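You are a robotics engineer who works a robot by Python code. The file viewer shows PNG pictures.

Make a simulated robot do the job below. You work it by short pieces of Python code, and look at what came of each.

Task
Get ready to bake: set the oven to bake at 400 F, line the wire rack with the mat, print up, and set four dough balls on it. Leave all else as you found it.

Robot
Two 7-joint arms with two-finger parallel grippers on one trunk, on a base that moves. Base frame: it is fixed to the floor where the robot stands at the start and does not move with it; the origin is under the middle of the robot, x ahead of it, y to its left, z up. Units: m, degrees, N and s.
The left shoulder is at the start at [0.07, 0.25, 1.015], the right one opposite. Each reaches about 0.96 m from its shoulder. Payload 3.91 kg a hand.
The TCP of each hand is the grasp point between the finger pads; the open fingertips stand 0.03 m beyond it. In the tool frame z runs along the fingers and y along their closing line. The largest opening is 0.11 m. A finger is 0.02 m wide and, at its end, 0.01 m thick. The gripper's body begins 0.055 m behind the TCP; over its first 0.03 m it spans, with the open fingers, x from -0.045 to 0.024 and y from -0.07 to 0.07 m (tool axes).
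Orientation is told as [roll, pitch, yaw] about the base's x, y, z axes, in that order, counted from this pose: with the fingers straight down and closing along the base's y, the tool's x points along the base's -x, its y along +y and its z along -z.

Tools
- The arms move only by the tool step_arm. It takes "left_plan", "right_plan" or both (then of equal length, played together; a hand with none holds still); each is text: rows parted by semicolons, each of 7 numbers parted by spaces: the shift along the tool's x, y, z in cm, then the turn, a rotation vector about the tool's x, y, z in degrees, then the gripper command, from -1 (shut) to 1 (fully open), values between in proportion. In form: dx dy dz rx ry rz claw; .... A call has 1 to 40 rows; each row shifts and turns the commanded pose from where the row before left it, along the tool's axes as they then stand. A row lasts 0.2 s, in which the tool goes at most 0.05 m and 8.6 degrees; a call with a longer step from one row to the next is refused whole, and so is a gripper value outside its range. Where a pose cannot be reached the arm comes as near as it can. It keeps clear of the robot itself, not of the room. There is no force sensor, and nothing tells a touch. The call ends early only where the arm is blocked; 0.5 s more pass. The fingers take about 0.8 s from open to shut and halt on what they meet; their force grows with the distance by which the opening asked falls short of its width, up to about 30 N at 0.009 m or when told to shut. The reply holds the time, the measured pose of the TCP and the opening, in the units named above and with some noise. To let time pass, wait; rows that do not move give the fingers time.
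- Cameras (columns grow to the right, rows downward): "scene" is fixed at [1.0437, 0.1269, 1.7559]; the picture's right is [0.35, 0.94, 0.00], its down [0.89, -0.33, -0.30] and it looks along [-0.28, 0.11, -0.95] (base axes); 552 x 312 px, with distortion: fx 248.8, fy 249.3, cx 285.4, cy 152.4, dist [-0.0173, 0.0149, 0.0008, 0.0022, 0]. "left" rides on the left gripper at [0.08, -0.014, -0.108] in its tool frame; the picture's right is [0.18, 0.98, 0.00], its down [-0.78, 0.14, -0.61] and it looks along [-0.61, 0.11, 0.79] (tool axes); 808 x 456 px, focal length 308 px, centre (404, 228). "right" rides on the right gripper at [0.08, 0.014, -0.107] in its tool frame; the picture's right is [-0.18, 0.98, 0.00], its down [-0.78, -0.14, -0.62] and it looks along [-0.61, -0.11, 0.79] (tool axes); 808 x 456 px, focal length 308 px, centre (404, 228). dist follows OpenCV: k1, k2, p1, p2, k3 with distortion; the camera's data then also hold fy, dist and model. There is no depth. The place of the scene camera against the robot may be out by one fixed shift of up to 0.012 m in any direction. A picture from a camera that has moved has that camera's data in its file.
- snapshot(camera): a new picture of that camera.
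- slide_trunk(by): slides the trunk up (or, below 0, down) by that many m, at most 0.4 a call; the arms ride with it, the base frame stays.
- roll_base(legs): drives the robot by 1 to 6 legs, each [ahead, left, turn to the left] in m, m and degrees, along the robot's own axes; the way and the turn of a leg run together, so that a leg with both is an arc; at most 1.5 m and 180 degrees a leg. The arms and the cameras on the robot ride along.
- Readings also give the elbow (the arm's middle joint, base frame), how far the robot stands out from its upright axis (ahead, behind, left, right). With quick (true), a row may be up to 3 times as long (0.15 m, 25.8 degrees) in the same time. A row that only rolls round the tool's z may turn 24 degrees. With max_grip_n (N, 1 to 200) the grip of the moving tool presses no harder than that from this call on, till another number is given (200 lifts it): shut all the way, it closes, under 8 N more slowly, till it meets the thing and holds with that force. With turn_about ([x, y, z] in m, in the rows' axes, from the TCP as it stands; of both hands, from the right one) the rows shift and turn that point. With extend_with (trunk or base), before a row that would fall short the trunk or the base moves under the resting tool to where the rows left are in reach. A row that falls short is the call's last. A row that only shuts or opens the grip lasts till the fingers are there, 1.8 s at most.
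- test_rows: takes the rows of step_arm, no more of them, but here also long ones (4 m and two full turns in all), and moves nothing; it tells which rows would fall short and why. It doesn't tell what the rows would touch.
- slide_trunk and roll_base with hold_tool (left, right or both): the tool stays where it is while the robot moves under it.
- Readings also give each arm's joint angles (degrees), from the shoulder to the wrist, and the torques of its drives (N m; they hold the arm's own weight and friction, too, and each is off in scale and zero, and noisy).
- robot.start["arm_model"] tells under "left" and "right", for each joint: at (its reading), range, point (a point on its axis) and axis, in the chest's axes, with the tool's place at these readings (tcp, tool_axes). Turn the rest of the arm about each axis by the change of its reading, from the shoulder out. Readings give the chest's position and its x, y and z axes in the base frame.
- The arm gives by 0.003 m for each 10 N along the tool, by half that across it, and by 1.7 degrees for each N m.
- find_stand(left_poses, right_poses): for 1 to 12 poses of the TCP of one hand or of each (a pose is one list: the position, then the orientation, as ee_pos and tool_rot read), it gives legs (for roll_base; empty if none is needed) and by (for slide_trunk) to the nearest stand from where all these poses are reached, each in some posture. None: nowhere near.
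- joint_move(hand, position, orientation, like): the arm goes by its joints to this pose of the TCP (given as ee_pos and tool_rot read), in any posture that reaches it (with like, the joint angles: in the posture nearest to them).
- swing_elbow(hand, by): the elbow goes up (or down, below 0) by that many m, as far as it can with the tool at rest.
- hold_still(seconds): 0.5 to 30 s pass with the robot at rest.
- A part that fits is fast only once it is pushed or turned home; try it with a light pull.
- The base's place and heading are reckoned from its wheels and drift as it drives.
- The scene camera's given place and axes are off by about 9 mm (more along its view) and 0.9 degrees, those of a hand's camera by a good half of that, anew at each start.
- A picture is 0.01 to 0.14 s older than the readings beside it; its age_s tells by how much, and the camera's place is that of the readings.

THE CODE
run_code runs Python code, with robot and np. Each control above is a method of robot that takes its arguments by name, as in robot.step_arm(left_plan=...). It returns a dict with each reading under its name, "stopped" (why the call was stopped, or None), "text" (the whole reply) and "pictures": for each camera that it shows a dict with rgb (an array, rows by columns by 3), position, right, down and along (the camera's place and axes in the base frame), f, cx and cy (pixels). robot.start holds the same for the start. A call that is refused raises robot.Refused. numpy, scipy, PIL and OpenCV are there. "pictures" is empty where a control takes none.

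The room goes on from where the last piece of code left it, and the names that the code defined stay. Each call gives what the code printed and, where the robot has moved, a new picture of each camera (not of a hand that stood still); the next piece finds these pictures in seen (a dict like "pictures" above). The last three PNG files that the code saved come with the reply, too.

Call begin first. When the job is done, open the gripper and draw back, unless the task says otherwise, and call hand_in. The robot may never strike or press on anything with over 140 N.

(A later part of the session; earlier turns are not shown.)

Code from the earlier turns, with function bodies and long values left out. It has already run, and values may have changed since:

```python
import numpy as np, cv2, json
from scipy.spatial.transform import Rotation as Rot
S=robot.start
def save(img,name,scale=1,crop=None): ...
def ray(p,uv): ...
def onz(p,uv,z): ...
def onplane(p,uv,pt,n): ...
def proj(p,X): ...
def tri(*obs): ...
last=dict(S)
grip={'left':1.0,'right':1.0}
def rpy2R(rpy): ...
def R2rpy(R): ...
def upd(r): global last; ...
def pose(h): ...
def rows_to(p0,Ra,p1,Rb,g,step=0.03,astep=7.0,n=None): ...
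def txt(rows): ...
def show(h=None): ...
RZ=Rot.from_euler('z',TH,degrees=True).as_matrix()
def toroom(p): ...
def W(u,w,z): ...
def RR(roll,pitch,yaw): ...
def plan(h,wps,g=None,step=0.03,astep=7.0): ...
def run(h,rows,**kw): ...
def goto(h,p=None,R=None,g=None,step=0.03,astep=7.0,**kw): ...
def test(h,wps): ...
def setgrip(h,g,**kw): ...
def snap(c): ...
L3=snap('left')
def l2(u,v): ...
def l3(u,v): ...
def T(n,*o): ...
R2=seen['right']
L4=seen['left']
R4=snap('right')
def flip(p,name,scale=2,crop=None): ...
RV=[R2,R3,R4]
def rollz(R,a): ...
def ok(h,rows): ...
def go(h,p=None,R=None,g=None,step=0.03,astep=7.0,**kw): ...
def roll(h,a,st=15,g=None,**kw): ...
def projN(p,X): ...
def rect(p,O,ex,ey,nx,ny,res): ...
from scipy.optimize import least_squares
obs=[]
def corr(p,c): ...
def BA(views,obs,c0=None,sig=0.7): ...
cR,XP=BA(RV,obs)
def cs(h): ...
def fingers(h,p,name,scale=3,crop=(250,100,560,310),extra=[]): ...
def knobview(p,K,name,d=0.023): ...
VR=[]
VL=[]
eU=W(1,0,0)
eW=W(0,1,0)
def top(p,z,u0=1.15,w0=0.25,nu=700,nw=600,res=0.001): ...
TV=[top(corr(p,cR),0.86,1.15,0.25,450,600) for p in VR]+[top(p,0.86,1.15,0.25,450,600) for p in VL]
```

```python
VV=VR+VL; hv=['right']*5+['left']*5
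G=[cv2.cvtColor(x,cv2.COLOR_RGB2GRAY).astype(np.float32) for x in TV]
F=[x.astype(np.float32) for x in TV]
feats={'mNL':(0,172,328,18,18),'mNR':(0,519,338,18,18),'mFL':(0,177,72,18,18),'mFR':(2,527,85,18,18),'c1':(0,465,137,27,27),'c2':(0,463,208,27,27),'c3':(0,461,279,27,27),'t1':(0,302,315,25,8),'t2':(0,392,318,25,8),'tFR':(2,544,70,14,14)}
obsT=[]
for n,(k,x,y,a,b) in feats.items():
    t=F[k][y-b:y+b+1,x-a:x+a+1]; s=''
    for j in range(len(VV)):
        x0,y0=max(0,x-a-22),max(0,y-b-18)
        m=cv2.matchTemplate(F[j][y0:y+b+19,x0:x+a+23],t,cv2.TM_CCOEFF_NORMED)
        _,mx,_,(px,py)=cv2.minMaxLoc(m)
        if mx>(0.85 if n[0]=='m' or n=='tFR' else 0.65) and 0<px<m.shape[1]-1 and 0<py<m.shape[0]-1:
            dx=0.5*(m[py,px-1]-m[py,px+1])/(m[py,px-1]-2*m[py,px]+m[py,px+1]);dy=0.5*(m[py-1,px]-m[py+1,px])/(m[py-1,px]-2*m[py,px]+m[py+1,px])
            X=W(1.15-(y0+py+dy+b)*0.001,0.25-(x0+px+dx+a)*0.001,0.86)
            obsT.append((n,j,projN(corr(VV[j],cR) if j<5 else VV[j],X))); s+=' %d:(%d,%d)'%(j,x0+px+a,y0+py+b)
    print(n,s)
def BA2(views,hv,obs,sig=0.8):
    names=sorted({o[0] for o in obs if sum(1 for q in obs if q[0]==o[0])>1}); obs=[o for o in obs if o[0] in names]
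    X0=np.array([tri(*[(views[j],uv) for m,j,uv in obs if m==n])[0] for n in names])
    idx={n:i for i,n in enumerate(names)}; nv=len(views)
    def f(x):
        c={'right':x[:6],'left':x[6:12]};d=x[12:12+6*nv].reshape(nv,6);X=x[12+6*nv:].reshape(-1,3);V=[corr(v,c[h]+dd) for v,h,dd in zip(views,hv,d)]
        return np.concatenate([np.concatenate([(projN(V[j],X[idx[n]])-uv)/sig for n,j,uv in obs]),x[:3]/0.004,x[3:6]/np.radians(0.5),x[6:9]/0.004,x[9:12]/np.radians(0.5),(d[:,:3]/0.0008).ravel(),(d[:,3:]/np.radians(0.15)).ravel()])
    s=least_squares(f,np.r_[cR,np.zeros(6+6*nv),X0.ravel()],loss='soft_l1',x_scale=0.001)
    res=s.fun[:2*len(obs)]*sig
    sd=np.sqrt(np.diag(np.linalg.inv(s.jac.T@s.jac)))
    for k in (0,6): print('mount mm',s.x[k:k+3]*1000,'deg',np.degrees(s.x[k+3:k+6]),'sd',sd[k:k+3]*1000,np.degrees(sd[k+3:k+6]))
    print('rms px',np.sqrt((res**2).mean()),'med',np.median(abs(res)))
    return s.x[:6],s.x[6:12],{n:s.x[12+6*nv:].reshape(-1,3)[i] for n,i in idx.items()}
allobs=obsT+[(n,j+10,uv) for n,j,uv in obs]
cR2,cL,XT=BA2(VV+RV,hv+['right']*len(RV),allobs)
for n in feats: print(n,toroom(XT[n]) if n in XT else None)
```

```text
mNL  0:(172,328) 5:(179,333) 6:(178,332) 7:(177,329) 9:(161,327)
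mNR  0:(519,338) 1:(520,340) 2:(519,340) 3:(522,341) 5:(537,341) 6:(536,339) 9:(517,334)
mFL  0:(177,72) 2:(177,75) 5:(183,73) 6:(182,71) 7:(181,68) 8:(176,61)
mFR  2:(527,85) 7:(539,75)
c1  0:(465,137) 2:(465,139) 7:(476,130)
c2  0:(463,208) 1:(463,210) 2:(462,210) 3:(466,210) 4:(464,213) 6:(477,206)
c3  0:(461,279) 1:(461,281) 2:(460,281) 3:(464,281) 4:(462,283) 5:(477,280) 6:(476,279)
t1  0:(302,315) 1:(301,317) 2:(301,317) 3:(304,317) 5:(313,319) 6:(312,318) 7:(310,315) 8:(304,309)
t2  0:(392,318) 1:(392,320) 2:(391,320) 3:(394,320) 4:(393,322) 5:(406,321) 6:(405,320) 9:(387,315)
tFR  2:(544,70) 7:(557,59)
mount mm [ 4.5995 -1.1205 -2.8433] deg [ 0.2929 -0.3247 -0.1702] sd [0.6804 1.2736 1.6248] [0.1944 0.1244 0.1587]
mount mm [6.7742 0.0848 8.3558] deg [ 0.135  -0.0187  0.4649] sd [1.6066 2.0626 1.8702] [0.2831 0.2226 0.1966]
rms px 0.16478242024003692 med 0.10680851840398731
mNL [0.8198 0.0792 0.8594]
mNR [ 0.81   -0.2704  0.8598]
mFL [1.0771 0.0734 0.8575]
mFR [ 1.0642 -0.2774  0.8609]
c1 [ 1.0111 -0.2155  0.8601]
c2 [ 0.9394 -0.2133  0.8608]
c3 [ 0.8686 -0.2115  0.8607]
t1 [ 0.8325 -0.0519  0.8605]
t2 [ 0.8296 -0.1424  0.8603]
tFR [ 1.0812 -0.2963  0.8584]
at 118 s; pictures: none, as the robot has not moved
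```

```python
CAL={'right':cR2,'left':cL}
VC=[corr(v,CAL[h]) for v,h in zip(VV,hv)]
p=cs('left'); fingers('left',p,'b.png',3,crop=(180,120,620,330))
# plate rim
def rimpts(p,c=(0.950,-0.045),r=0.1):
    im=p['rgb'].astype(float); pts=[]
    pink=cv2.GaussianBlur((im[...,0]-im[...,1]).astype(np.float32),(0,0),0.6); g=im[...,1].astype(np.float32)
    for a in np.radians(np.arange(0,360,5)):
        rr=np.arange(r-0.012,r+0.014,0.0002)
        X=np.array([W(c[0]+q*np.cos(a),c[1]+q*np.sin(a),0.878) for q in rr])
        uv=projN(p,X).astype(np.float32)
        if not((uv>2).all() and (uv[:,0]<805).all() and (uv[:,1]<290).all()): continue
        gg=cv2.remap(g,uv[None,:,0],uv[None,:,1],cv2.INTER_LINEAR)[0]; pk=cv2.remap(pink,uv[None,:,0],uv[None,:,1],cv2.INTER_LINEAR)[0]
        if gg[:10].mean()<120 or pk[-10:].mean()<40: continue
        th=(gg[:10].mean()+np.median(gg[-25:]))/2
        i=np.argmax(gg<th); pts.append(uv[i])
    return pts
RP=[rimpts(p) for p in VC]; print([len(x) for x in RP])
def f(x):
    out=[]
    for p,pts in zip(VC,RP):
        for uv in pts:
            X=toroom(onz(p,uv,x[2])); out.append(np.hypot(X[0]-x[0],X[1]-x[1])-x[3])
    return np.array(out)*1000
s=least_squares(f,[0.95,-0.045,0.878,0.1],loss='soft_l1'); print(s.x,np.median(abs(s.fun)))
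PL0=s.x.copy()
T('rack FL',(VC[0],(656,90)),(VC[4],(153,68)),(VC[7],(563,606-456)),(VC[5],(480,55)))
T('rack FR',(VC[0],(330,62)),(VC[4],(472,176)),(VC[2],(1089-808,116)),(VC[5],(143,85)))
TV=[top(p,0.885,0.85,0.25,400,600) for p in (VC[4],VC[9],VC[3],VC[8])]
save(np.vstack([np.hstack(TV[:2]),np.hstack(TV[2:])]),'a.png')
```

```text
[56, 35, 65, 43, 29, 50, 40, 61, 38, 28]
[ 0.9434 -0.0413  0.8805  0.1003] 0.5718575268337661
rack FL [0.7865 0.1699 0.8811] [0.0018, 0.0053, 0.0034, 0.0033]
rack FR [ 0.7857 -0.1981  0.8848] [0.003, 0.0031, 0.0041, 0.0014]
at 118 s; pictures: b.png, a.png
```

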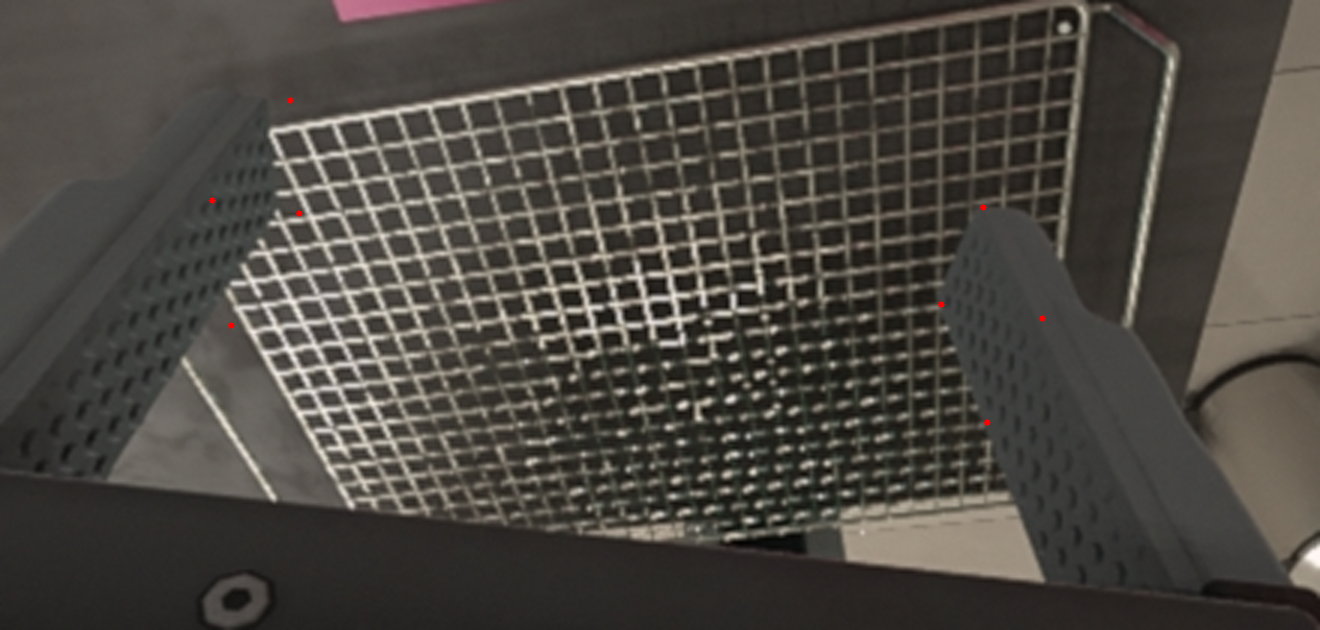

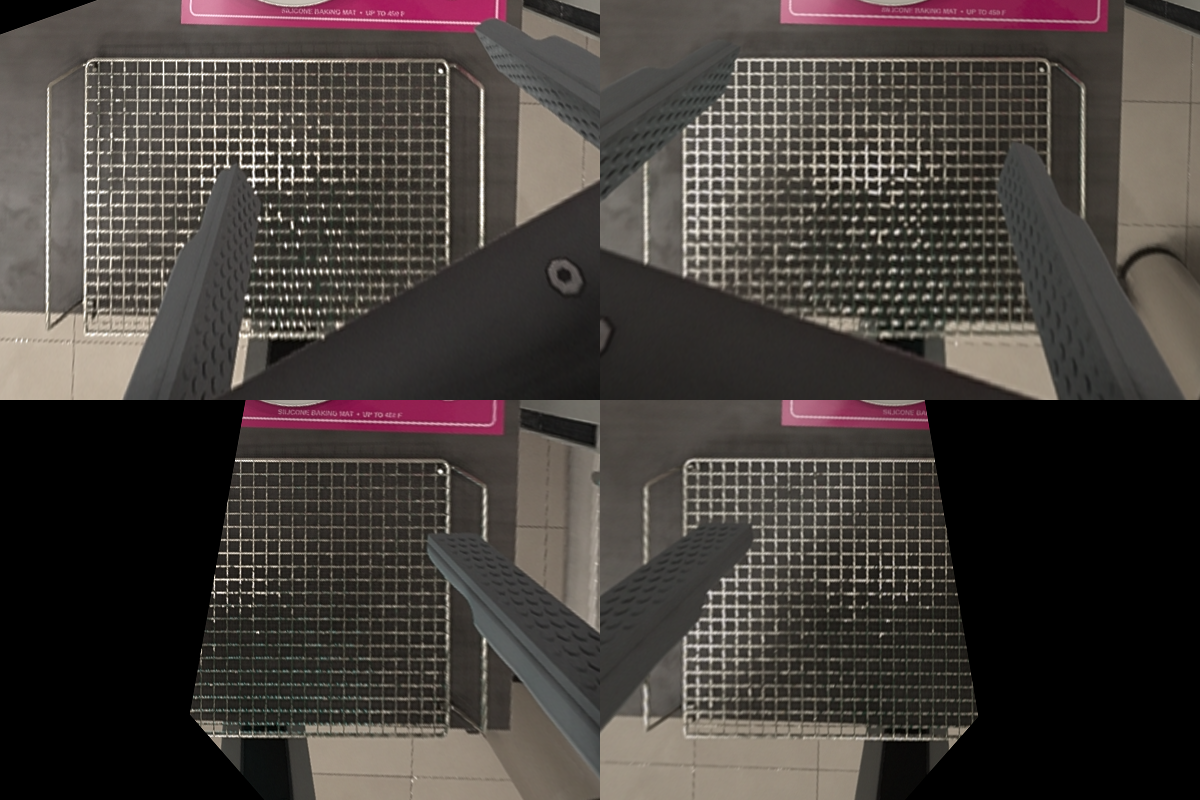

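```python
def zoom(p,c,s=10,hw=25):
    im=p['rgb'][c[1]-hw:c[1]+hw,c[0]-hw:c[0]+hw]
    return cv2.resize(im,None,fx=s,fy=s,interpolation=cv2.INTER_CUBIC)
save(np.vstack([np.hstack([zoom(L3,(265,172),12),zoom(L4,(505,205),12)]),np.hstack([zoom(R2,(295,208),12),zoom(R4,(512,175),12)])]),'a.png')
T('handle FL',(VC[0],(696,78)),(VC[4],(113,80)),(VC[7],(592,615-456)),(VC[5],(512,33)),(VC[8],(1262-808,703-456)))
T('handle FR',(VC[0],(298,41)),(VC[4],(489,199)),(VC[2],(1060-808,124)),(VC[9],(572,135)),(VC[1],(377,87)))
T('board FR',(VC[5],(596,234)),(VC[0],(670,265)))
print(toroom(onz(VC[5],(596,234),0.86)),toroom(onz(VC[5],(700,0),0.86)),toroom(onz(VC[7],(745,637-456),0.86)),toroom(onz(VC[7],(583,720-456),0.86)))
```

```text
handle FL [0.7687 0.1971 0.8945] [0.0011, 0.0028, 0.0007, 0.0029, 0.001]
handle FR [ 0.7688 -0.228   0.8923] [0.002, 0.0003, 0.0032, 0.0021, 0.0014]
board FR [1.0747 0.3875 0.8582] [0.0006, 0.0006]
[1.0739 0.3864 0.86  ] [0.7616 0.4009 0.86  ] [0.6502 0.417  0.86  ] [0.8746 0.3904 0.86  ]
at 118 s; pictures: a.png
```

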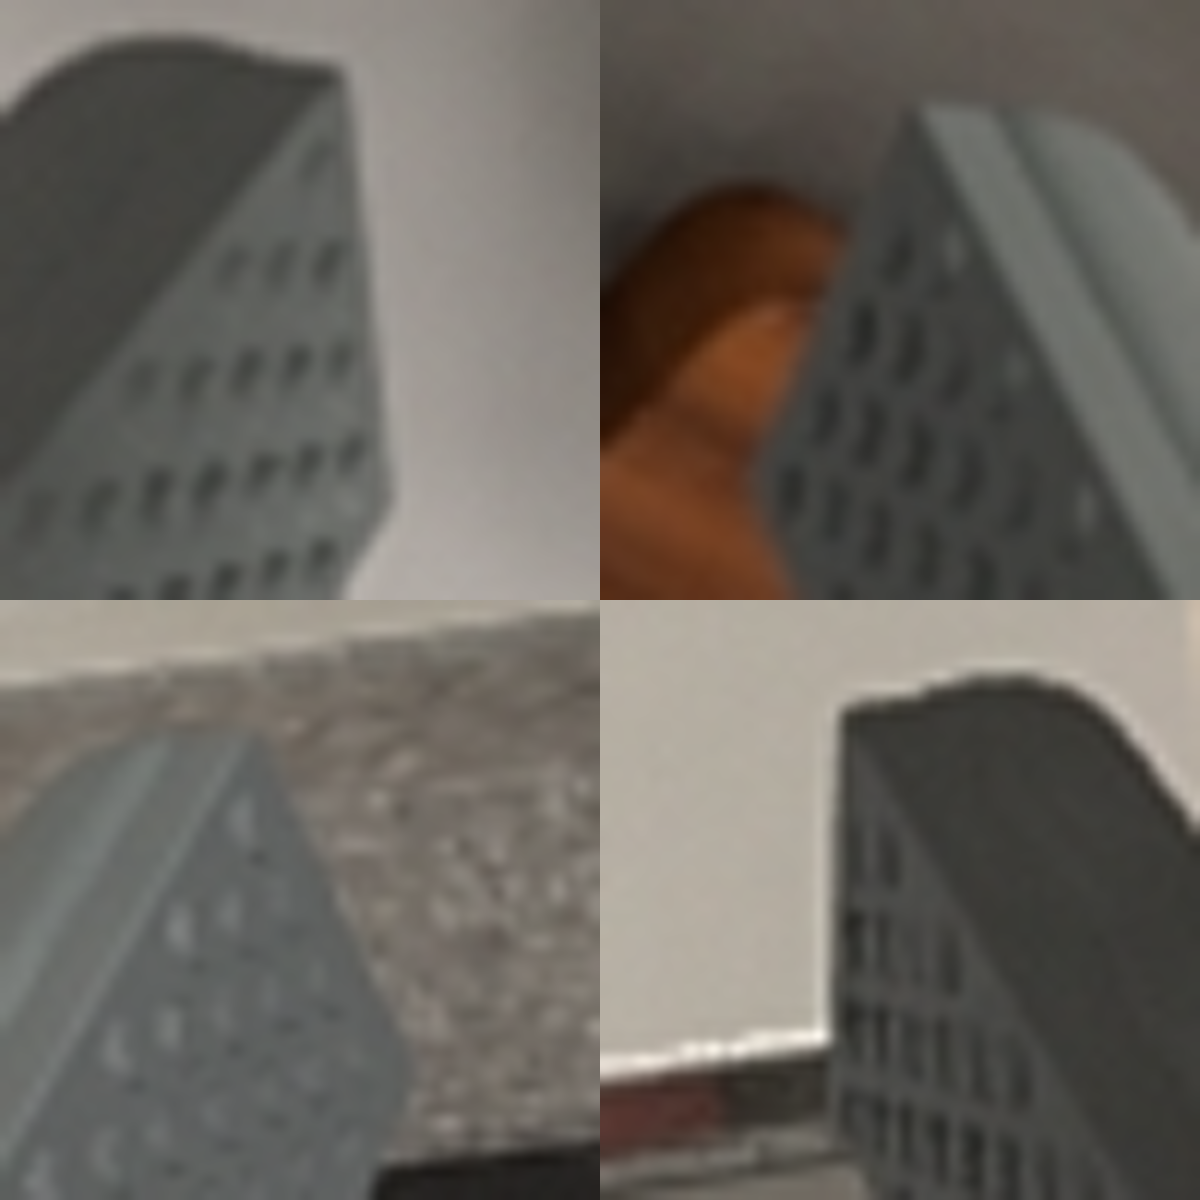

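```python
def toolcam(h):
    acc=[]
    for i in range(12):
        p=snap(h); pos,R=pose(h)
        acc.append(np.r_[R.T@(p['position']-pos),R.T@p['right'],R.T@p['down'],R.T@p['along']])
    a=np.mean(acc,0); print(h,a,np.std(acc,0)[:4])
    return dict(position=a[:3],right=a[3:6],down=a[6:9],along=a[9:],f=308.,cx=404.,cy=228.)
TC={h:toolcam(h) for h in ('left','right')}
FT=np.array([[0.01,-0.055,0.03],[-0.01,-0.055,0.03],[0.01,0.055,0.03],[-0.01,0.055,0.03]])
FO={'left':np.array([(268.25,152.0),(272.5,188.2),(506,188),(492.2,219.1)]),'right':np.array([(291,193.3),(304,221.7),(506.5,158.5),(505.5,190.3)])}
for h in FO: print(h,projN(corr(TC[h],CAL[h]),FT)-FO[h])
def BA3(views,hv,obs,sig=0.5):
    names=sorted({o[0] for o in obs if sum(1 for q in obs if q[0]==o[0])>1}); obs=[o for o in obs if o[0] in names]
    X0=np.array([tri(*[(views[j],uv) for m,j,uv in obs if m==n])[0] for n in names])
    idx={n:i for i,n in enumerate(names)}; nv=len(views)
    def f(x):
        c={'right':x[:6],'left':x[6:12]};d=x[12:12+6*nv].reshape(nv,6);X=x[12+6*nv:].reshape(-1,3);V=[corr(v,c[h]+dd) for v,h,dd in zip(views,hv,d)]
        return np.concatenate([np.concatenate([(projN(V[j],X[idx[n]])-uv)/sig for n,j,uv in obs]),x[:3]/0.004,x[3:6]/np.radians(0.5),x[6:9]/0.004,x[9:12]/np.radians(0.5),(d[:,:3]/0.0008).ravel(),(d[:,3:]/np.radians(0.15)).ravel()]+[(projN(corr(TC[h],c[h]),FT)-FO[h]).ravel()/1.2 for h in FO])
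    s=least_squares(f,np.r_[cR,np.zeros(6+6*nv),X0.ravel()],loss='soft_l1',x_scale=0.001)
    sd=np.sqrt(np.diag(np.linalg.inv(s.jac.T@s.jac)))
    for k in (0,6): print('mount mm',s.x[k:k+3]*1000,'deg',np.degrees(s.x[k+3:k+6]),'sd',sd[k:k+3]*1000,np.degrees(sd[k+3:k+6]))
    print('finger res',s.fun[-16:]*1.2)
    return s.x[:6],s.x[6:12],{n:s.x[12+6*nv:].reshape(-1,3)[i] for n,i in idx.items()}
cR3,cL3,XT=BA3(VV+RV,hv+['right']*len(RV),allobs)
for n in feats: print(n,toroom(XT[n]) if n in XT else None)
```

```text
left [ 0.0813 -0.0165 -0.1077  0.1792  0.9839 -0.0009 -0.7761  0.1409 -0.6146
 -0.6046  0.1108  0.7888] [0. 0. 0. 0.]
right [ 0.0798  0.0155 -0.1069 -0.1786  0.9839  0.0023 -0.7751 -0.1392 -0.6163
 -0.6061 -0.1119  0.7875] [0. 0. 0. 0.]
left [[7.937  0.6956]
 [6.8423 2.2328]
 [1.0334 0.5448]
 [0.7151 1.736 ]]
right [[-1.9129 -0.9527]
 [-0.555   0.7999]
 [-2.8413 -0.4799]
 [-2.4106  2.8593]]
mount mm [ 4.1693 -1.0592 -2.0251] deg [ 0.3802 -0.3589 -0.0993] sd [0.4952 0.64   0.8106] [0.1421 0.1083 0.1318]
mount mm [ 8.892   0.7639 10.9277] deg [ 0.358  -0.2498  0.4842] sd [0.7483 0.6767 1.0025] [0.1851 0.1742 0.1477]
finger res [ 2.3304 -0.7756  1.8069  1.5233 -0.2711 -0.3944 -0.5989  1.4976 -1.499
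 -0.6316 -0.075   1.2548 -1.3189 -0.6459 -0.9384  2.9025]
mNL [0.82   0.0793 0.8583]
mNR [ 0.8094 -0.2699  0.8593]
mFL [1.077  0.0731 0.8557]
mFR [ 1.0659 -0.2797  0.8565]
c1 [ 1.0105 -0.2156  0.8589]
c2 [ 0.939  -0.2133  0.8596]
c3 [ 0.8682 -0.2114  0.8597]
t1 [ 0.8323 -0.0516  0.8595]
t2 [ 0.8294 -0.1422  0.8593]
tFR [ 1.0839 -0.2995  0.8529]
at 118 s; pictures: none, as the robot has not moved
```

```python
print(robot.snapshot(camera='left').keys())
acc={'left':[],'right':[]}
for i in range(8):
    upd(robot.hold_still(seconds=0.5))
    for h in acc:
        p=snap(h);pos,R=pose(h); acc[h].append(np.r_[pos,p['position'],R.T@(p['position']-pos),p['along']])
for h in acc: print(h,np.mean(acc[h],0),np.std(acc[h],0))
TC['left']['position']=np.array([0.08,-0.014,-0.108]);TC['right']['position']=np.array([0.08,0.014,-0.107])
cR3,cL3,XT=BA3(VV+RV,hv+['right']*len(RV),allobs)
for n in feats: print(n,toroom(XT[n]) if n in XT else None)
```

```text
dict_keys(['stopped', 'text', 'taken', 'pictures'])
left [ 0.4809  0.7016  1.1196  0.5333  0.7657  1.2274  0.0813 -0.0166 -0.1076
 -0.3978 -0.468  -0.7891] [0.     0.     0.     0.     0.     0.     0.     0.     0.0001 0.
 0.     0.    ]
right [ 0.6722  0.4142  1.1516  0.5931  0.4317  1.2587  0.0798  0.0155 -0.1069
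  0.6008 -0.127  -0.7892] [0. 0. 0. 0. 0. 0. 0. 0. 0. 0. 0. 0.]
mount mm [ 5.099  -1.1095 -1.6636] deg [ 0.4021 -0.3909 -0.1494] sd [0.4355 0.6475 0.7271] [0.1418 0.1044 0.1321]
mount mm [ 6.5712 -1.0614 10.5675] deg [ 0.1634 -0.0667  0.5095] sd [0.6394 0.7091 0.8005] [0.1793 0.1611 0.1497]
finger res [ 0.7073 -1.5184  0.3045  0.9596 -0.9442 -0.9716 -1.3346  0.9588 -0.4531
 -0.8566  0.9048  1.1089  0.2844 -0.796   0.5345  2.8519]
mNL [0.82   0.0788 0.8583]
mNR [ 0.8099 -0.2702  0.8581]
mFL [1.0763 0.0727 0.8566]
mFR [ 1.0636 -0.2773  0.8592]
c1 [ 1.0108 -0.2155  0.8584]
c2 [ 0.9394 -0.2134  0.859 ]
c3 [ 0.8686 -0.2115  0.8591]
t1 [ 0.8326 -0.0519  0.8591]
t2 [ 0.8296 -0.1423  0.8588]
tFR [ 1.0807 -0.2962  0.8565]
at 122 s; pictures: scene
```

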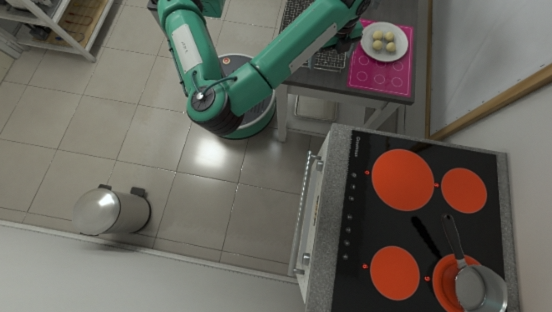

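```python
CAL={'right':cR3,'left':cL3}
VC=[corr(v,CAL[h]) for v,h in zip(VV,hv)]
AM=S['arm_model']
def fk(h,q,chest=None):
    m=AM[h];R=np.eye(3);t=np.zeros(3);pts=[]
    for i in range(7):
        a=np.array(m['axis'][i]);a=a/np.linalg.norm(a);p=np.array(m['point'][i])
        pts.append(R@p+t)
        Ri=Rot.from_rotvec(a*np.radians(q[i]-m['at'][i])).as_matrix()
        t=R@(p-Ri@p)+t;R=R@Ri
    pos=R@np.array(m['tcp'])+t;Rt=R@np.array(m['tool_axes']).T
    C=np.array(last['chest axes']).T;c=np.array(last['chest position']) if chest is None else chest
    return C@pos+c,C@Rt,[C@p+c for p in pts]
def ik(h,P,Rt,q0,dz=0,w=0.02):
    rg=np.array(AM[h]['range']);c=np.array(last['chest position'])+[0,0,dz];mid=rg.mean(1);half=(rg[:,1]-rg[:,0])/2
    def f(q):
        p,R,_=fk(h,q,c)
        return np.r_[(p-P)*100,Rot.from_matrix(R.T@Rt).as_rotvec()*30,w*((q-mid)/half)**3*5]
    s=least_squares(f,np.clip(q0,rg[:,0]+1,rg[:,1]-1),bounds=(rg[:,0],rg[:,1]))
    return s.x,np.linalg.norm(s.fun[:6]),toroom(fk(h,s.x,c)[2][3])
print(fk('left',last['left_joint angles'])[0],last['left_ee_pos'])
def Rside(psi,a,up=1):
    a,psi=np.radians([a,psi])
    z=np.array([np.cos(a)*np.cos(psi),np.cos(a)*np.sin(psi),-np.sin(a)]);y=up*np.array([np.sin(a)*np.cos(psi),np.sin(a)*np.sin(psi),np.cos(a)])
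    return RZ@np.stack([np.cross(y,z),y,z],1)
def dirv(psi): return W(np.cos(np.radians(psi)),np.sin(np.radians(psi)),0)
PC=W(0.9434,-0.0413,0.8805)
for up in (1,-1):
    for dz in (0,):
        for C,psi in ((PC,-65),(W(0.95,0.26,0.88),-10),(W(0.75,0.55,0.93),0)):
            q,e,el=ik('left',C-0.115*dirv(psi),Rside(psi,36,up),[100,40,-80,70,-80,60,-140 if up<0 else 20],dz)
            print(up,dz,psi,q.round(0),round(e,3),el)
# gripper body from own camera
c=corr(TC['right'],cR3)
for uv in [(187,310),(597,263),(141,377),(642,331),(95,455),(720,455),(140,385),(645,345)]:
    print(uv,onplane(c,uv,[0.024,0,0],[1,0,0]))
```

```text
[0.4794 0.7002 1.1229] [0.4809, 0.7016, 1.1196]
1 0 -65 [ 60.  34. -71.  78. -82.  39.  49.] 0.0 [0.5378 0.4275 1.0265]
1 0 -10 [  18.   35.  -18.  106. -154.   57.  107.] 0.001 [0.3583 0.4447 0.8856]
1 0 0 [  99.  107. -122.  117. -134.   20.  126.] 0.001 [0.1373 0.6045 1.168 ]
-1 0 -65 [  57.   33.  -66.   78.  -86.   42. -131.] 0.0 [0.5325 0.4225 1.0118]
-1 0 -10 [  24.   45.  -31.  106. -153.   52.  -60.] 0.0 [0.3712 0.495  0.9359]
-1 0 0 [  90.  106. -115.  117. -139.   18.  -47.] 0.001 [0.1453 0.6074 1.1869]
(187, 310) [ 0.024  -0.0516 -0.0554]
(597, 263) [ 0.024   0.0537 -0.0558]
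(141, 377) [ 0.024  -0.0516 -0.0738]
(642, 331) [ 0.024   0.0533 -0.0737]
(95, 455) [ 0.024  -0.0498 -0.0886]
(720, 455) [ 0.024   0.0525 -0.0929]
(140, 385) [ 0.024  -0.0504 -0.0757]
(645, 345) [ 0.024   0.0523 -0.0765]
at 122 s; pictures: none, as the robot has not moved
```

```python
def jm(h,P,Rt,like=None):
    q,e,el=ik(h,P,Rt,last[h+'_joint angles'] if like is None else like)
    print('ik',q.round(0),round(e,3),el)
    r=upd(robot.joint_move(hand=h,position=[float(x) for x in P],orientation=[float(x) for x in R2rpy(Rt)],like=[float(x) for x in q])); show(h); return r
PSI=-65;AG=32
go('left',W(0.82,0.10,1.12),RR(0,0,120),g=-0.5)
jm('left',PC-0.15*dirv(PSI)+[0,0,0.12],Rside(PSI,AG,1),[70,34,-90,78,-70,39,49])
def lookR(h,campos,target,rollabout=0):
    # tool pose that puts the camera at campos looking at target, picture's top pointing to the floor
    al=np.array(target)-campos;al/=np.linalg.norm(al)
    dn=np.array([0,0,1.])-al*al[2];dn/=np.linalg.norm(dn)
    dn=Rot.from_rotvec(al*np.radians(rollabout)).apply(dn)
    M=np.stack([np.cross(dn,al),dn,al],1);c=TC[h]
    Rt=M@np.stack([c['right'],c['down'],c['along']],1).T
    u,_,vt=np.linalg.svd(Rt);Rt=u@vt
    return campos-Rt@c['position'],Rt
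Pv,Rv=lookR('right',W(0.60,-0.06,0.97),W(0.89,0.07,0.95)); print(toroom(Pv),R2rpy(RZ.T@Rv)); print(ik('right',Pv,Rv,last['right_joint angles']))
```

```text
ik [ 66.  42. -68.  89. -79.  43.  55.] 0.0 [0.5253 0.474  1.0755]
left pos [0.3731 0.8016 1.0008] room [0.8793 0.093  1.0008] rpy [57.8, -0.1, -96.2] gap 0.0273 
   q [66.2, 42.0, -67.5, 89.2, -79.5, 43.3, 56.3] elbow room [0.5225 0.4761 1.0751]
[ 0.7219 -0.0045  0.9596] [-11.2257 -47.3488  39.4286]
(array([  87.5575,   23.902 , -105.052 ,  118.7396, -149.8356,   68.2663,
       -102.1215]), np.float64(0.0004286478994253956), array([ 0.614 , -0.4229,  1.1714]))
at 127 s; pictures: scene, left
```

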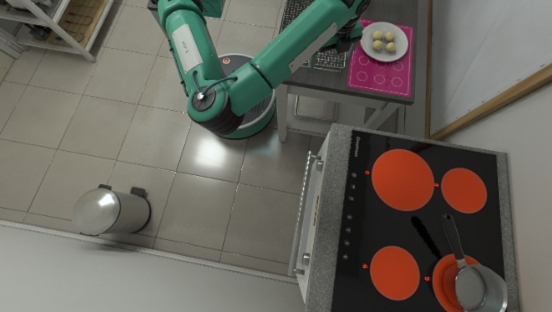

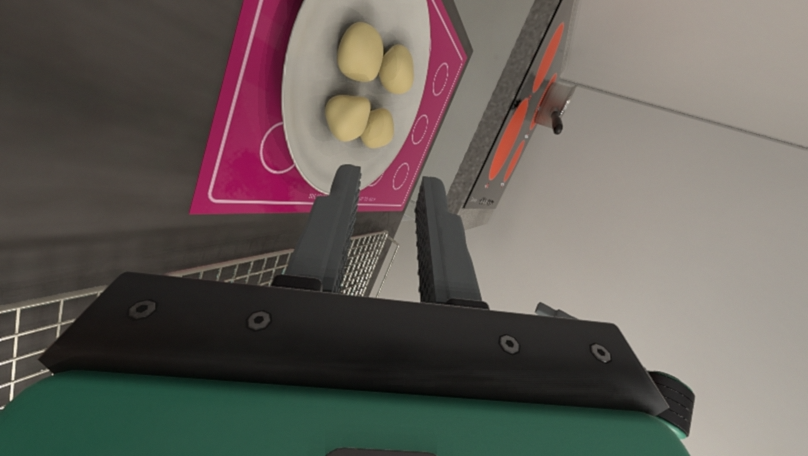

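```python
go('right',Pv+[0,0,0.08]-0.03*eW,Rv); go('right',Pv,Rv); show('right')
p=cs('right'); flip(p,'a.png',4,(250,90,600,300))
```

```text
pos err [-0.0039  0.0003 -0.0016]
right pos [0.3753 0.6167 0.9622] room [ 0.7219 -0.0041  0.9622] rpy [-11.2, -47.6, 98.6] gap 0.1098 
   q [85.1, 24.8, -102.5, 119.8, -151.0, 69.8, -104.0] elbow room [ 0.6117 -0.4287  1.1607]
at 132 s; pictures: scene, right, a.png
```

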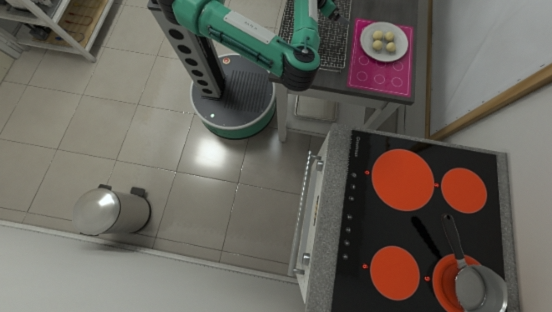

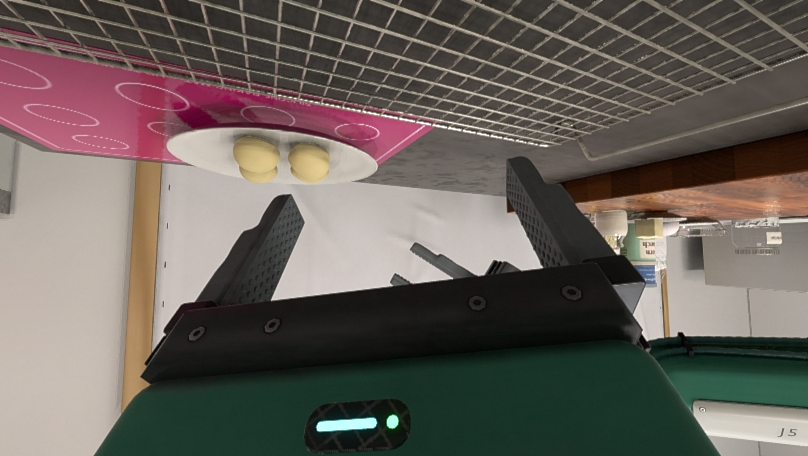

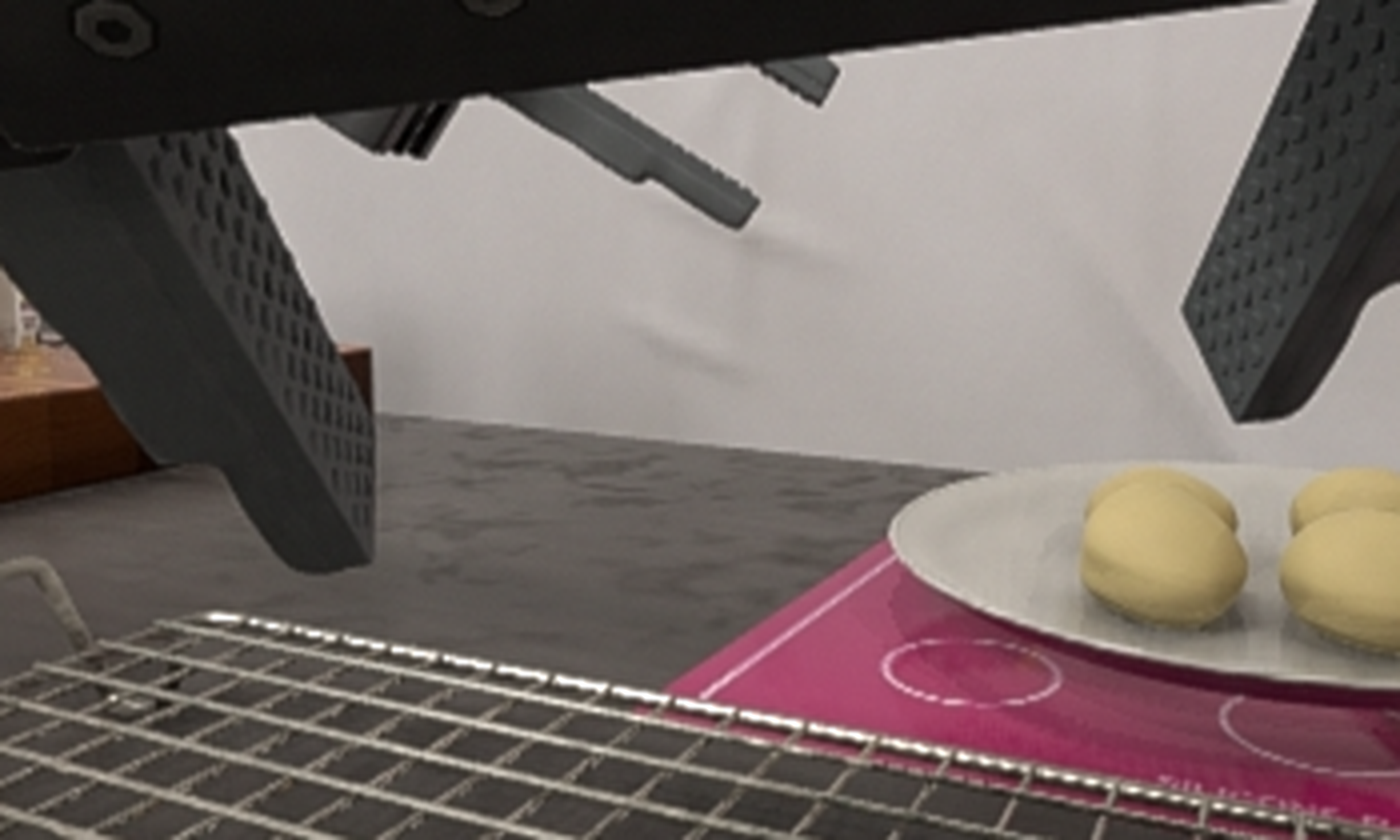

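```python
AG=26
go('left',PC-0.155*dirv(PSI)+[0,0,0.045],Rside(PSI,AG,1),g=-0.6,step=0.02); show('left')
Pv,Rv=lookR('right',W(0.60,-0.03,0.965),W(0.87,0.13,0.96))
go('right',Pv,Rv); show('right')
p=cs('right')
def sideview(p,name,off=0.0,C=None,psi=None,r0=0.30,nr=1400,z0=0.99,nz=560,res=0.00025):
    C=PC if C is None else C; psi=PSI if psi is None else psi
    d=dirv(psi);n=np.cross(d,[0,0,1])
    O=np.array([C[0],C[1],z0])-r0*d+off*n
    im=rect(p,O,d,np.array([0,0,-1.]),nr,nz,res).copy()
    for z in np.arange(0.86,z0,0.01):
        y=int((z0-z)/res); cv2.line(im,(0,y),(25,y),(255,255,0),1); cv2.putText(im,'%.2f'%z,(28,y+4),0,0.4,(255,255,0))
    for r in np.arange(-0.04,r0,0.02):
        x=int((r0-r)/res); cv2.line(im,(x,nz-15),(x,nz),(255,255,0),1); cv2.putText(im,'%.2f'%r,(x-14,nz-20),0,0.4,(255,255,0))
    cv2.line(im,(0,int((z0-0.859)/res)),(nr,int((z0-0.859)/res)),(0,255,255),1)
    if name: save(im,name)
    return im
sideview(p,'a.png',0.01)
```

```text
left pos [0.3683 0.8038 0.9259] room [0.8787 0.0983 0.9259] rpy [64.2, -0.2, -95.8] gap 0.0215 
   q [54.8, 40.5, -63.3, 85.5, -73.5, 36.0, 41.0] elbow room [0.4986 0.4671 1.0205]
right pos [0.3357 0.6333 0.9588] room [0.7157 0.0384 0.9588] rpy [-12.0, -50.3, 105.3] gap 0.1098 
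   q [83.9, 20.8, -102.8, 117.5, -154.6, 66.3, -105.4] elbow room [ 0.6186 -0.4     1.1494]
at 135 s; pictures: scene, right, left, a.png
```

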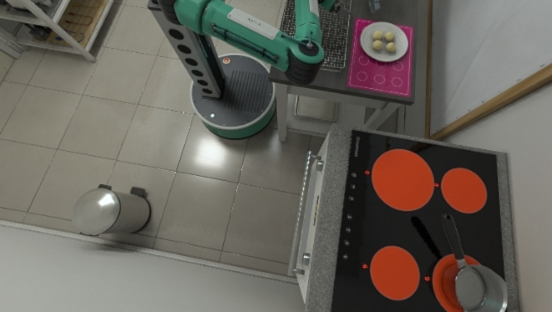

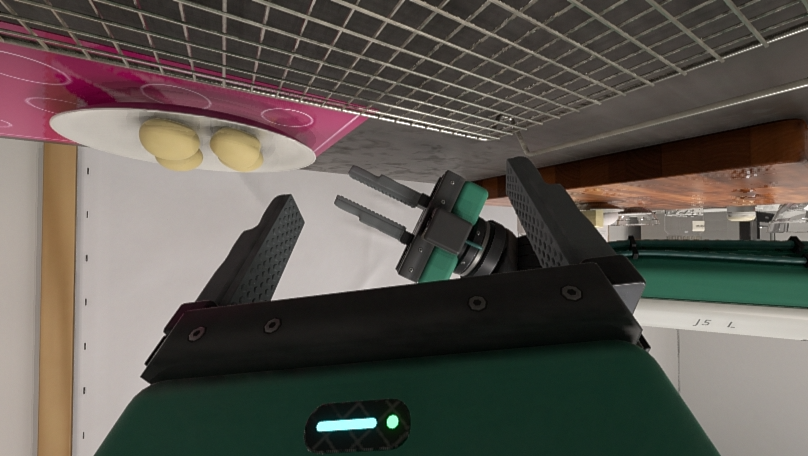

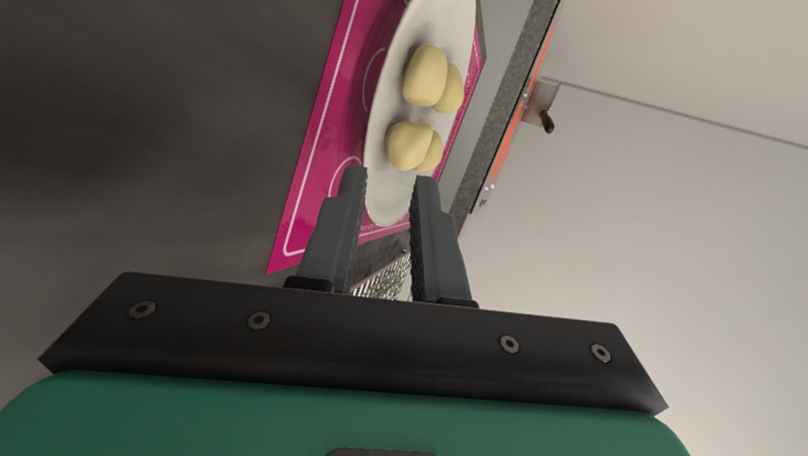

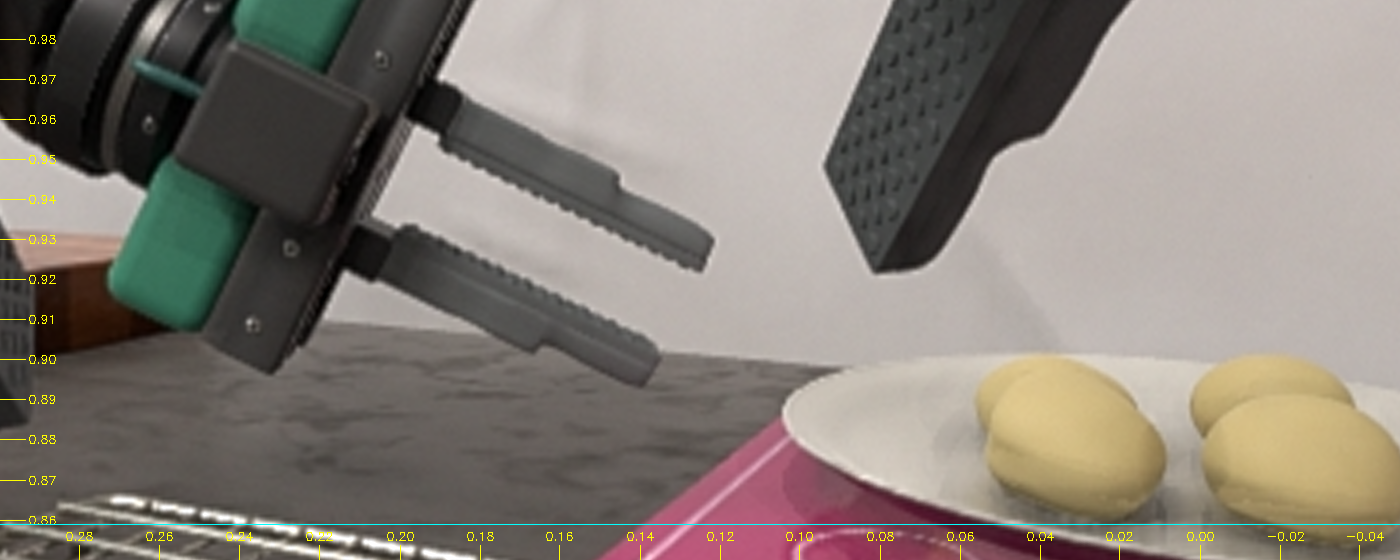

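```python
pl=cs('left')
views=VC+[p,pl]
RP=[rimpts(v,(0.9434,-0.0413)) for v in views]; print([len(x) for x in RP])
def f(x):
    out=[]
    for v,pts in zip(views,RP):
        for uv in pts:
            X=toroom(onz(v,uv,x[2])); out.append(np.hypot(X[0]-x[0],X[1]-x[1])-x[3])
    return np.array(out)*1000
s=least_squares(f,[0.95,-0.045,0.878,0.1],loss='soft_l1'); print(s.x,np.median(abs(s.fun)))
PL0=s.x.copy(); PC=W(*s.x[:3])
AG=22
Pp=PC-0.145*dirv(PSI); Pp[2]=0.897
go('left',Pp,Rside(PSI,AG,1),g=-0.65,step=0.01); show('left')
p=cs('right'); sideview(p,'a.png',0.01); print(last['left_joint torques'])
```

```text
[60, 35, 66, 41, 29, 55, 40, 62, 34, 30, 31, 18]
[ 0.9431 -0.0415  0.8797  0.0999] 0.6459680074303031
left pos [0.3763 0.8018 0.8953] room [0.8811 0.0904 0.8953] rpy [68.0, 0.1, -95.9] gap 0.0194 
   q [49.6, 37.5, -59.7, 81.8, -69.1, 34.5, 31.6] elbow room [0.4904 0.4518 0.9923]
[20.0, 3.55, 8.51, 8.82, 0.84, -0.45, 0.05]
at 136 s; pictures: scene, left, a.png
```

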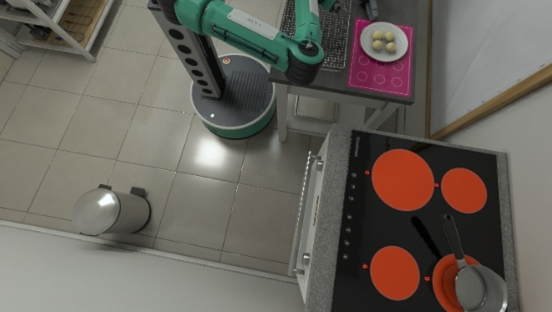

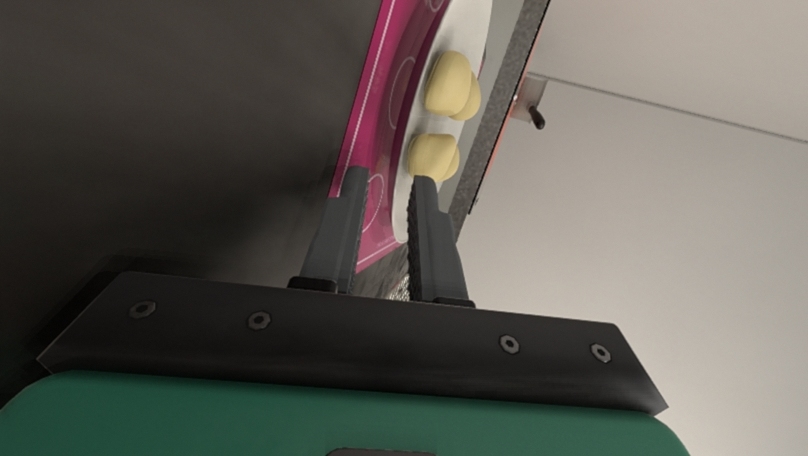

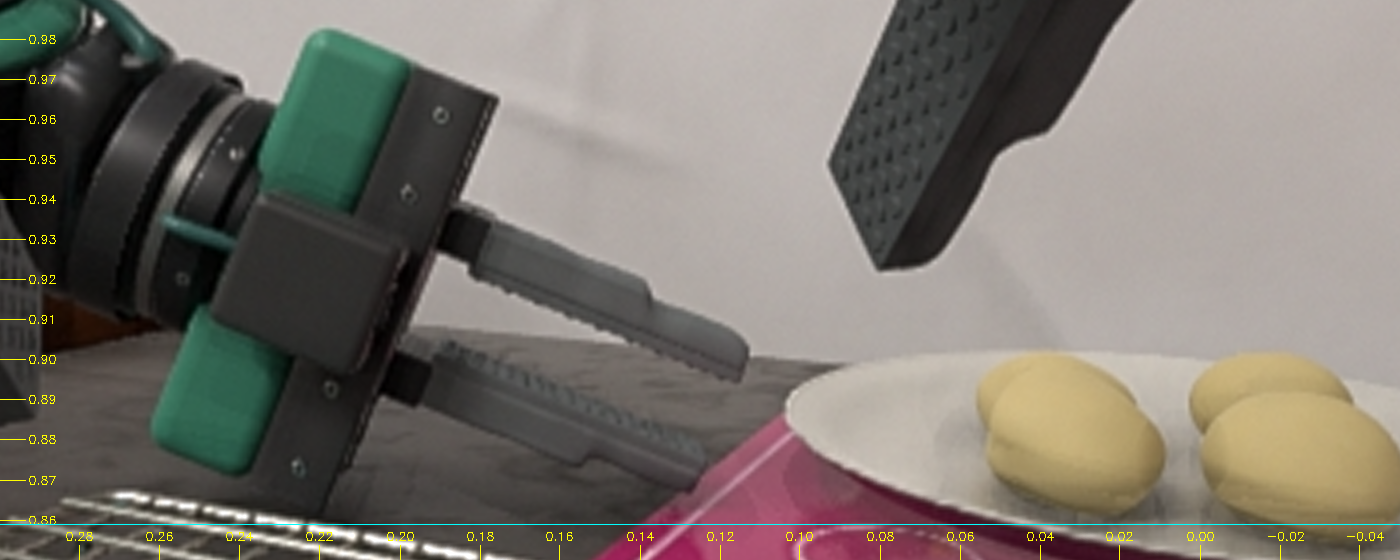

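```python
def shift(h,d,g=None,step=0.01,**kw):
    p,R=pose(h);d=np.array(d,float)
    return run(h,rows_to(p,R,p+d,R,grip[h] if g is None else g,step),**kw)
shift('left',[0,0,-0.005]); print(last['left_joint torques'])
shift('left',0.032*dirv(PSI),step=0.008); show('left'); print(last['left_joint torques'], np.linalg.norm((pose('left')[0]-PC)[:2]))
p=cs('right'); sideview(p,'a.png',0.01)
pl=cs('left'); save(pl['rgb'],'b.png',5,(290,90,510,290))
```

```text
[19.6, 3.69, 7.66, 7.72, 0.69, -0.59, 0.3]
left pos [0.4104 0.7968 0.8913] room [0.8944 0.0586 0.8913] rpy [68.0, 0.1, -95.9] gap 0.0194 
   q [51.2, 33.4, -61.3, 78.6, -70.7, 33.5, 32.7] elbow room [0.5114 0.4282 0.9888]
[21.33, 3.32, 6.7, 7.85, 0.61, -0.65, 0.02] 0.11133997214813812
at 138 s; pictures: scene, left, a.png, b.png
```

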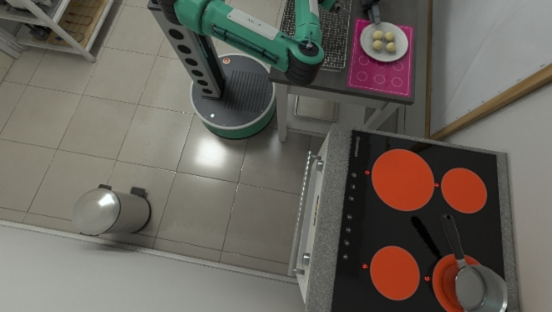

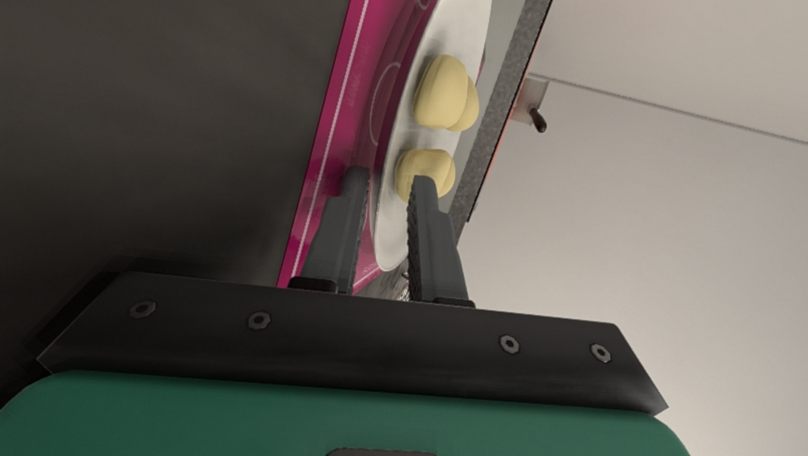

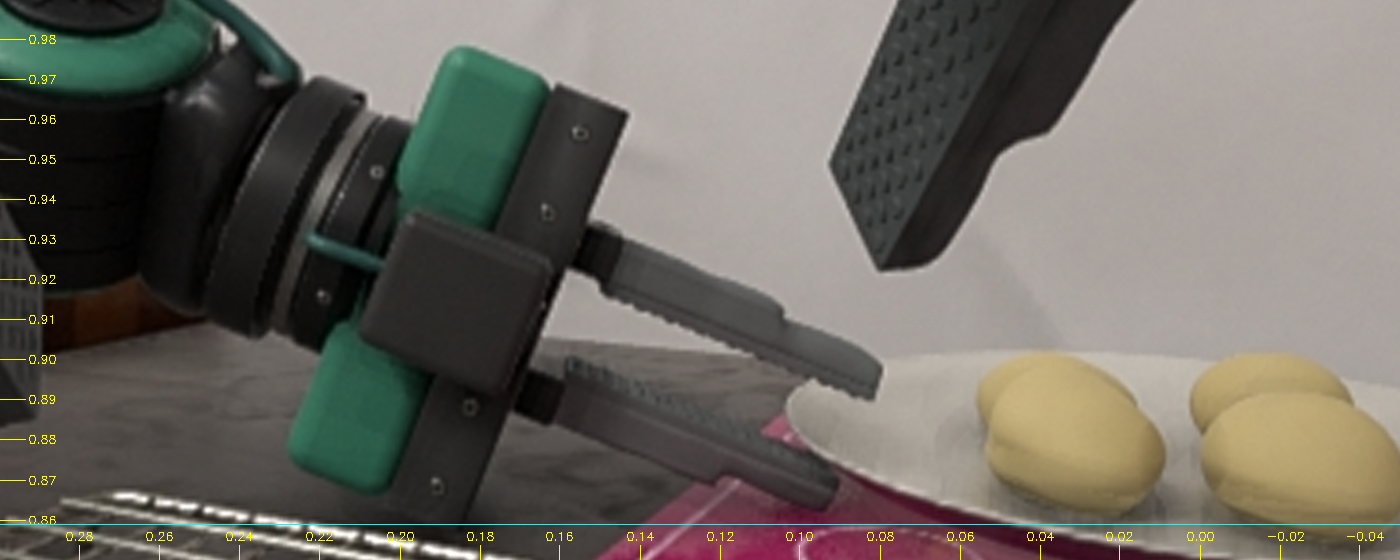

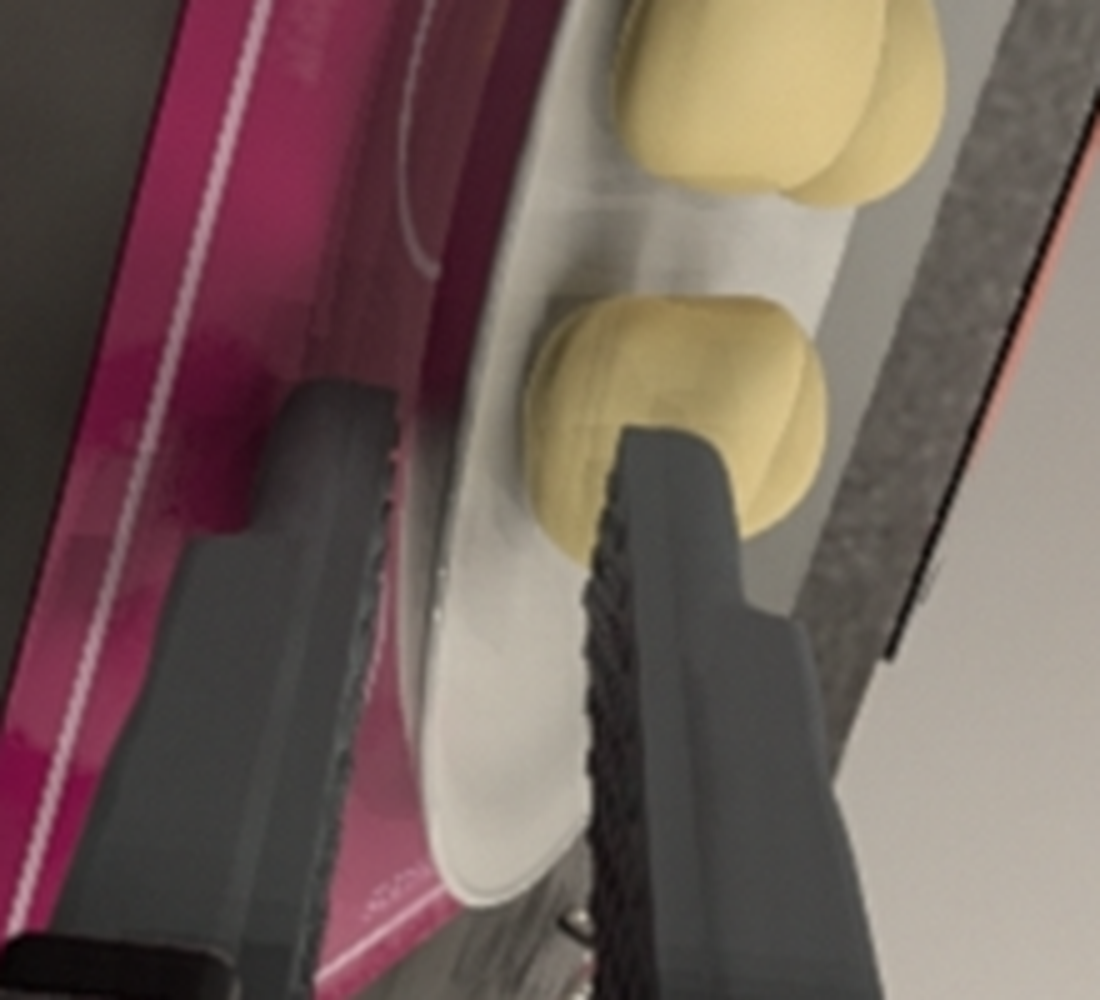

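```python
shift('left',0.009*dirv(PSI)+np.array([0,0,-0.0015]),step=0.004); show('left'); print(last['left_joint torques'], np.linalg.norm((pose('left')[0]-PC)[:2]))
p=cs('right'); sideview(p,'a.png',0.01)
pl=cs('left'); save(pl['rgb'],'b.png',5,(290,90,510,290))
```

```text
left pos [0.4171 0.7975 0.8921] room [0.8984 0.0532 0.8921] rpy [67.9, 0.1, -95.9] gap 0.0193 
   q [51.8, 32.3, -61.6, 77.4, -71.0, 33.5, 32.9] elbow room [0.5176 0.4233 0.9879]
[19.3, 1.51, 5.4, 7.81, 0.46, -0.46, 0.1] 0.10473526486199032
at 139 s; pictures: scene, left, a.png, b.png
```

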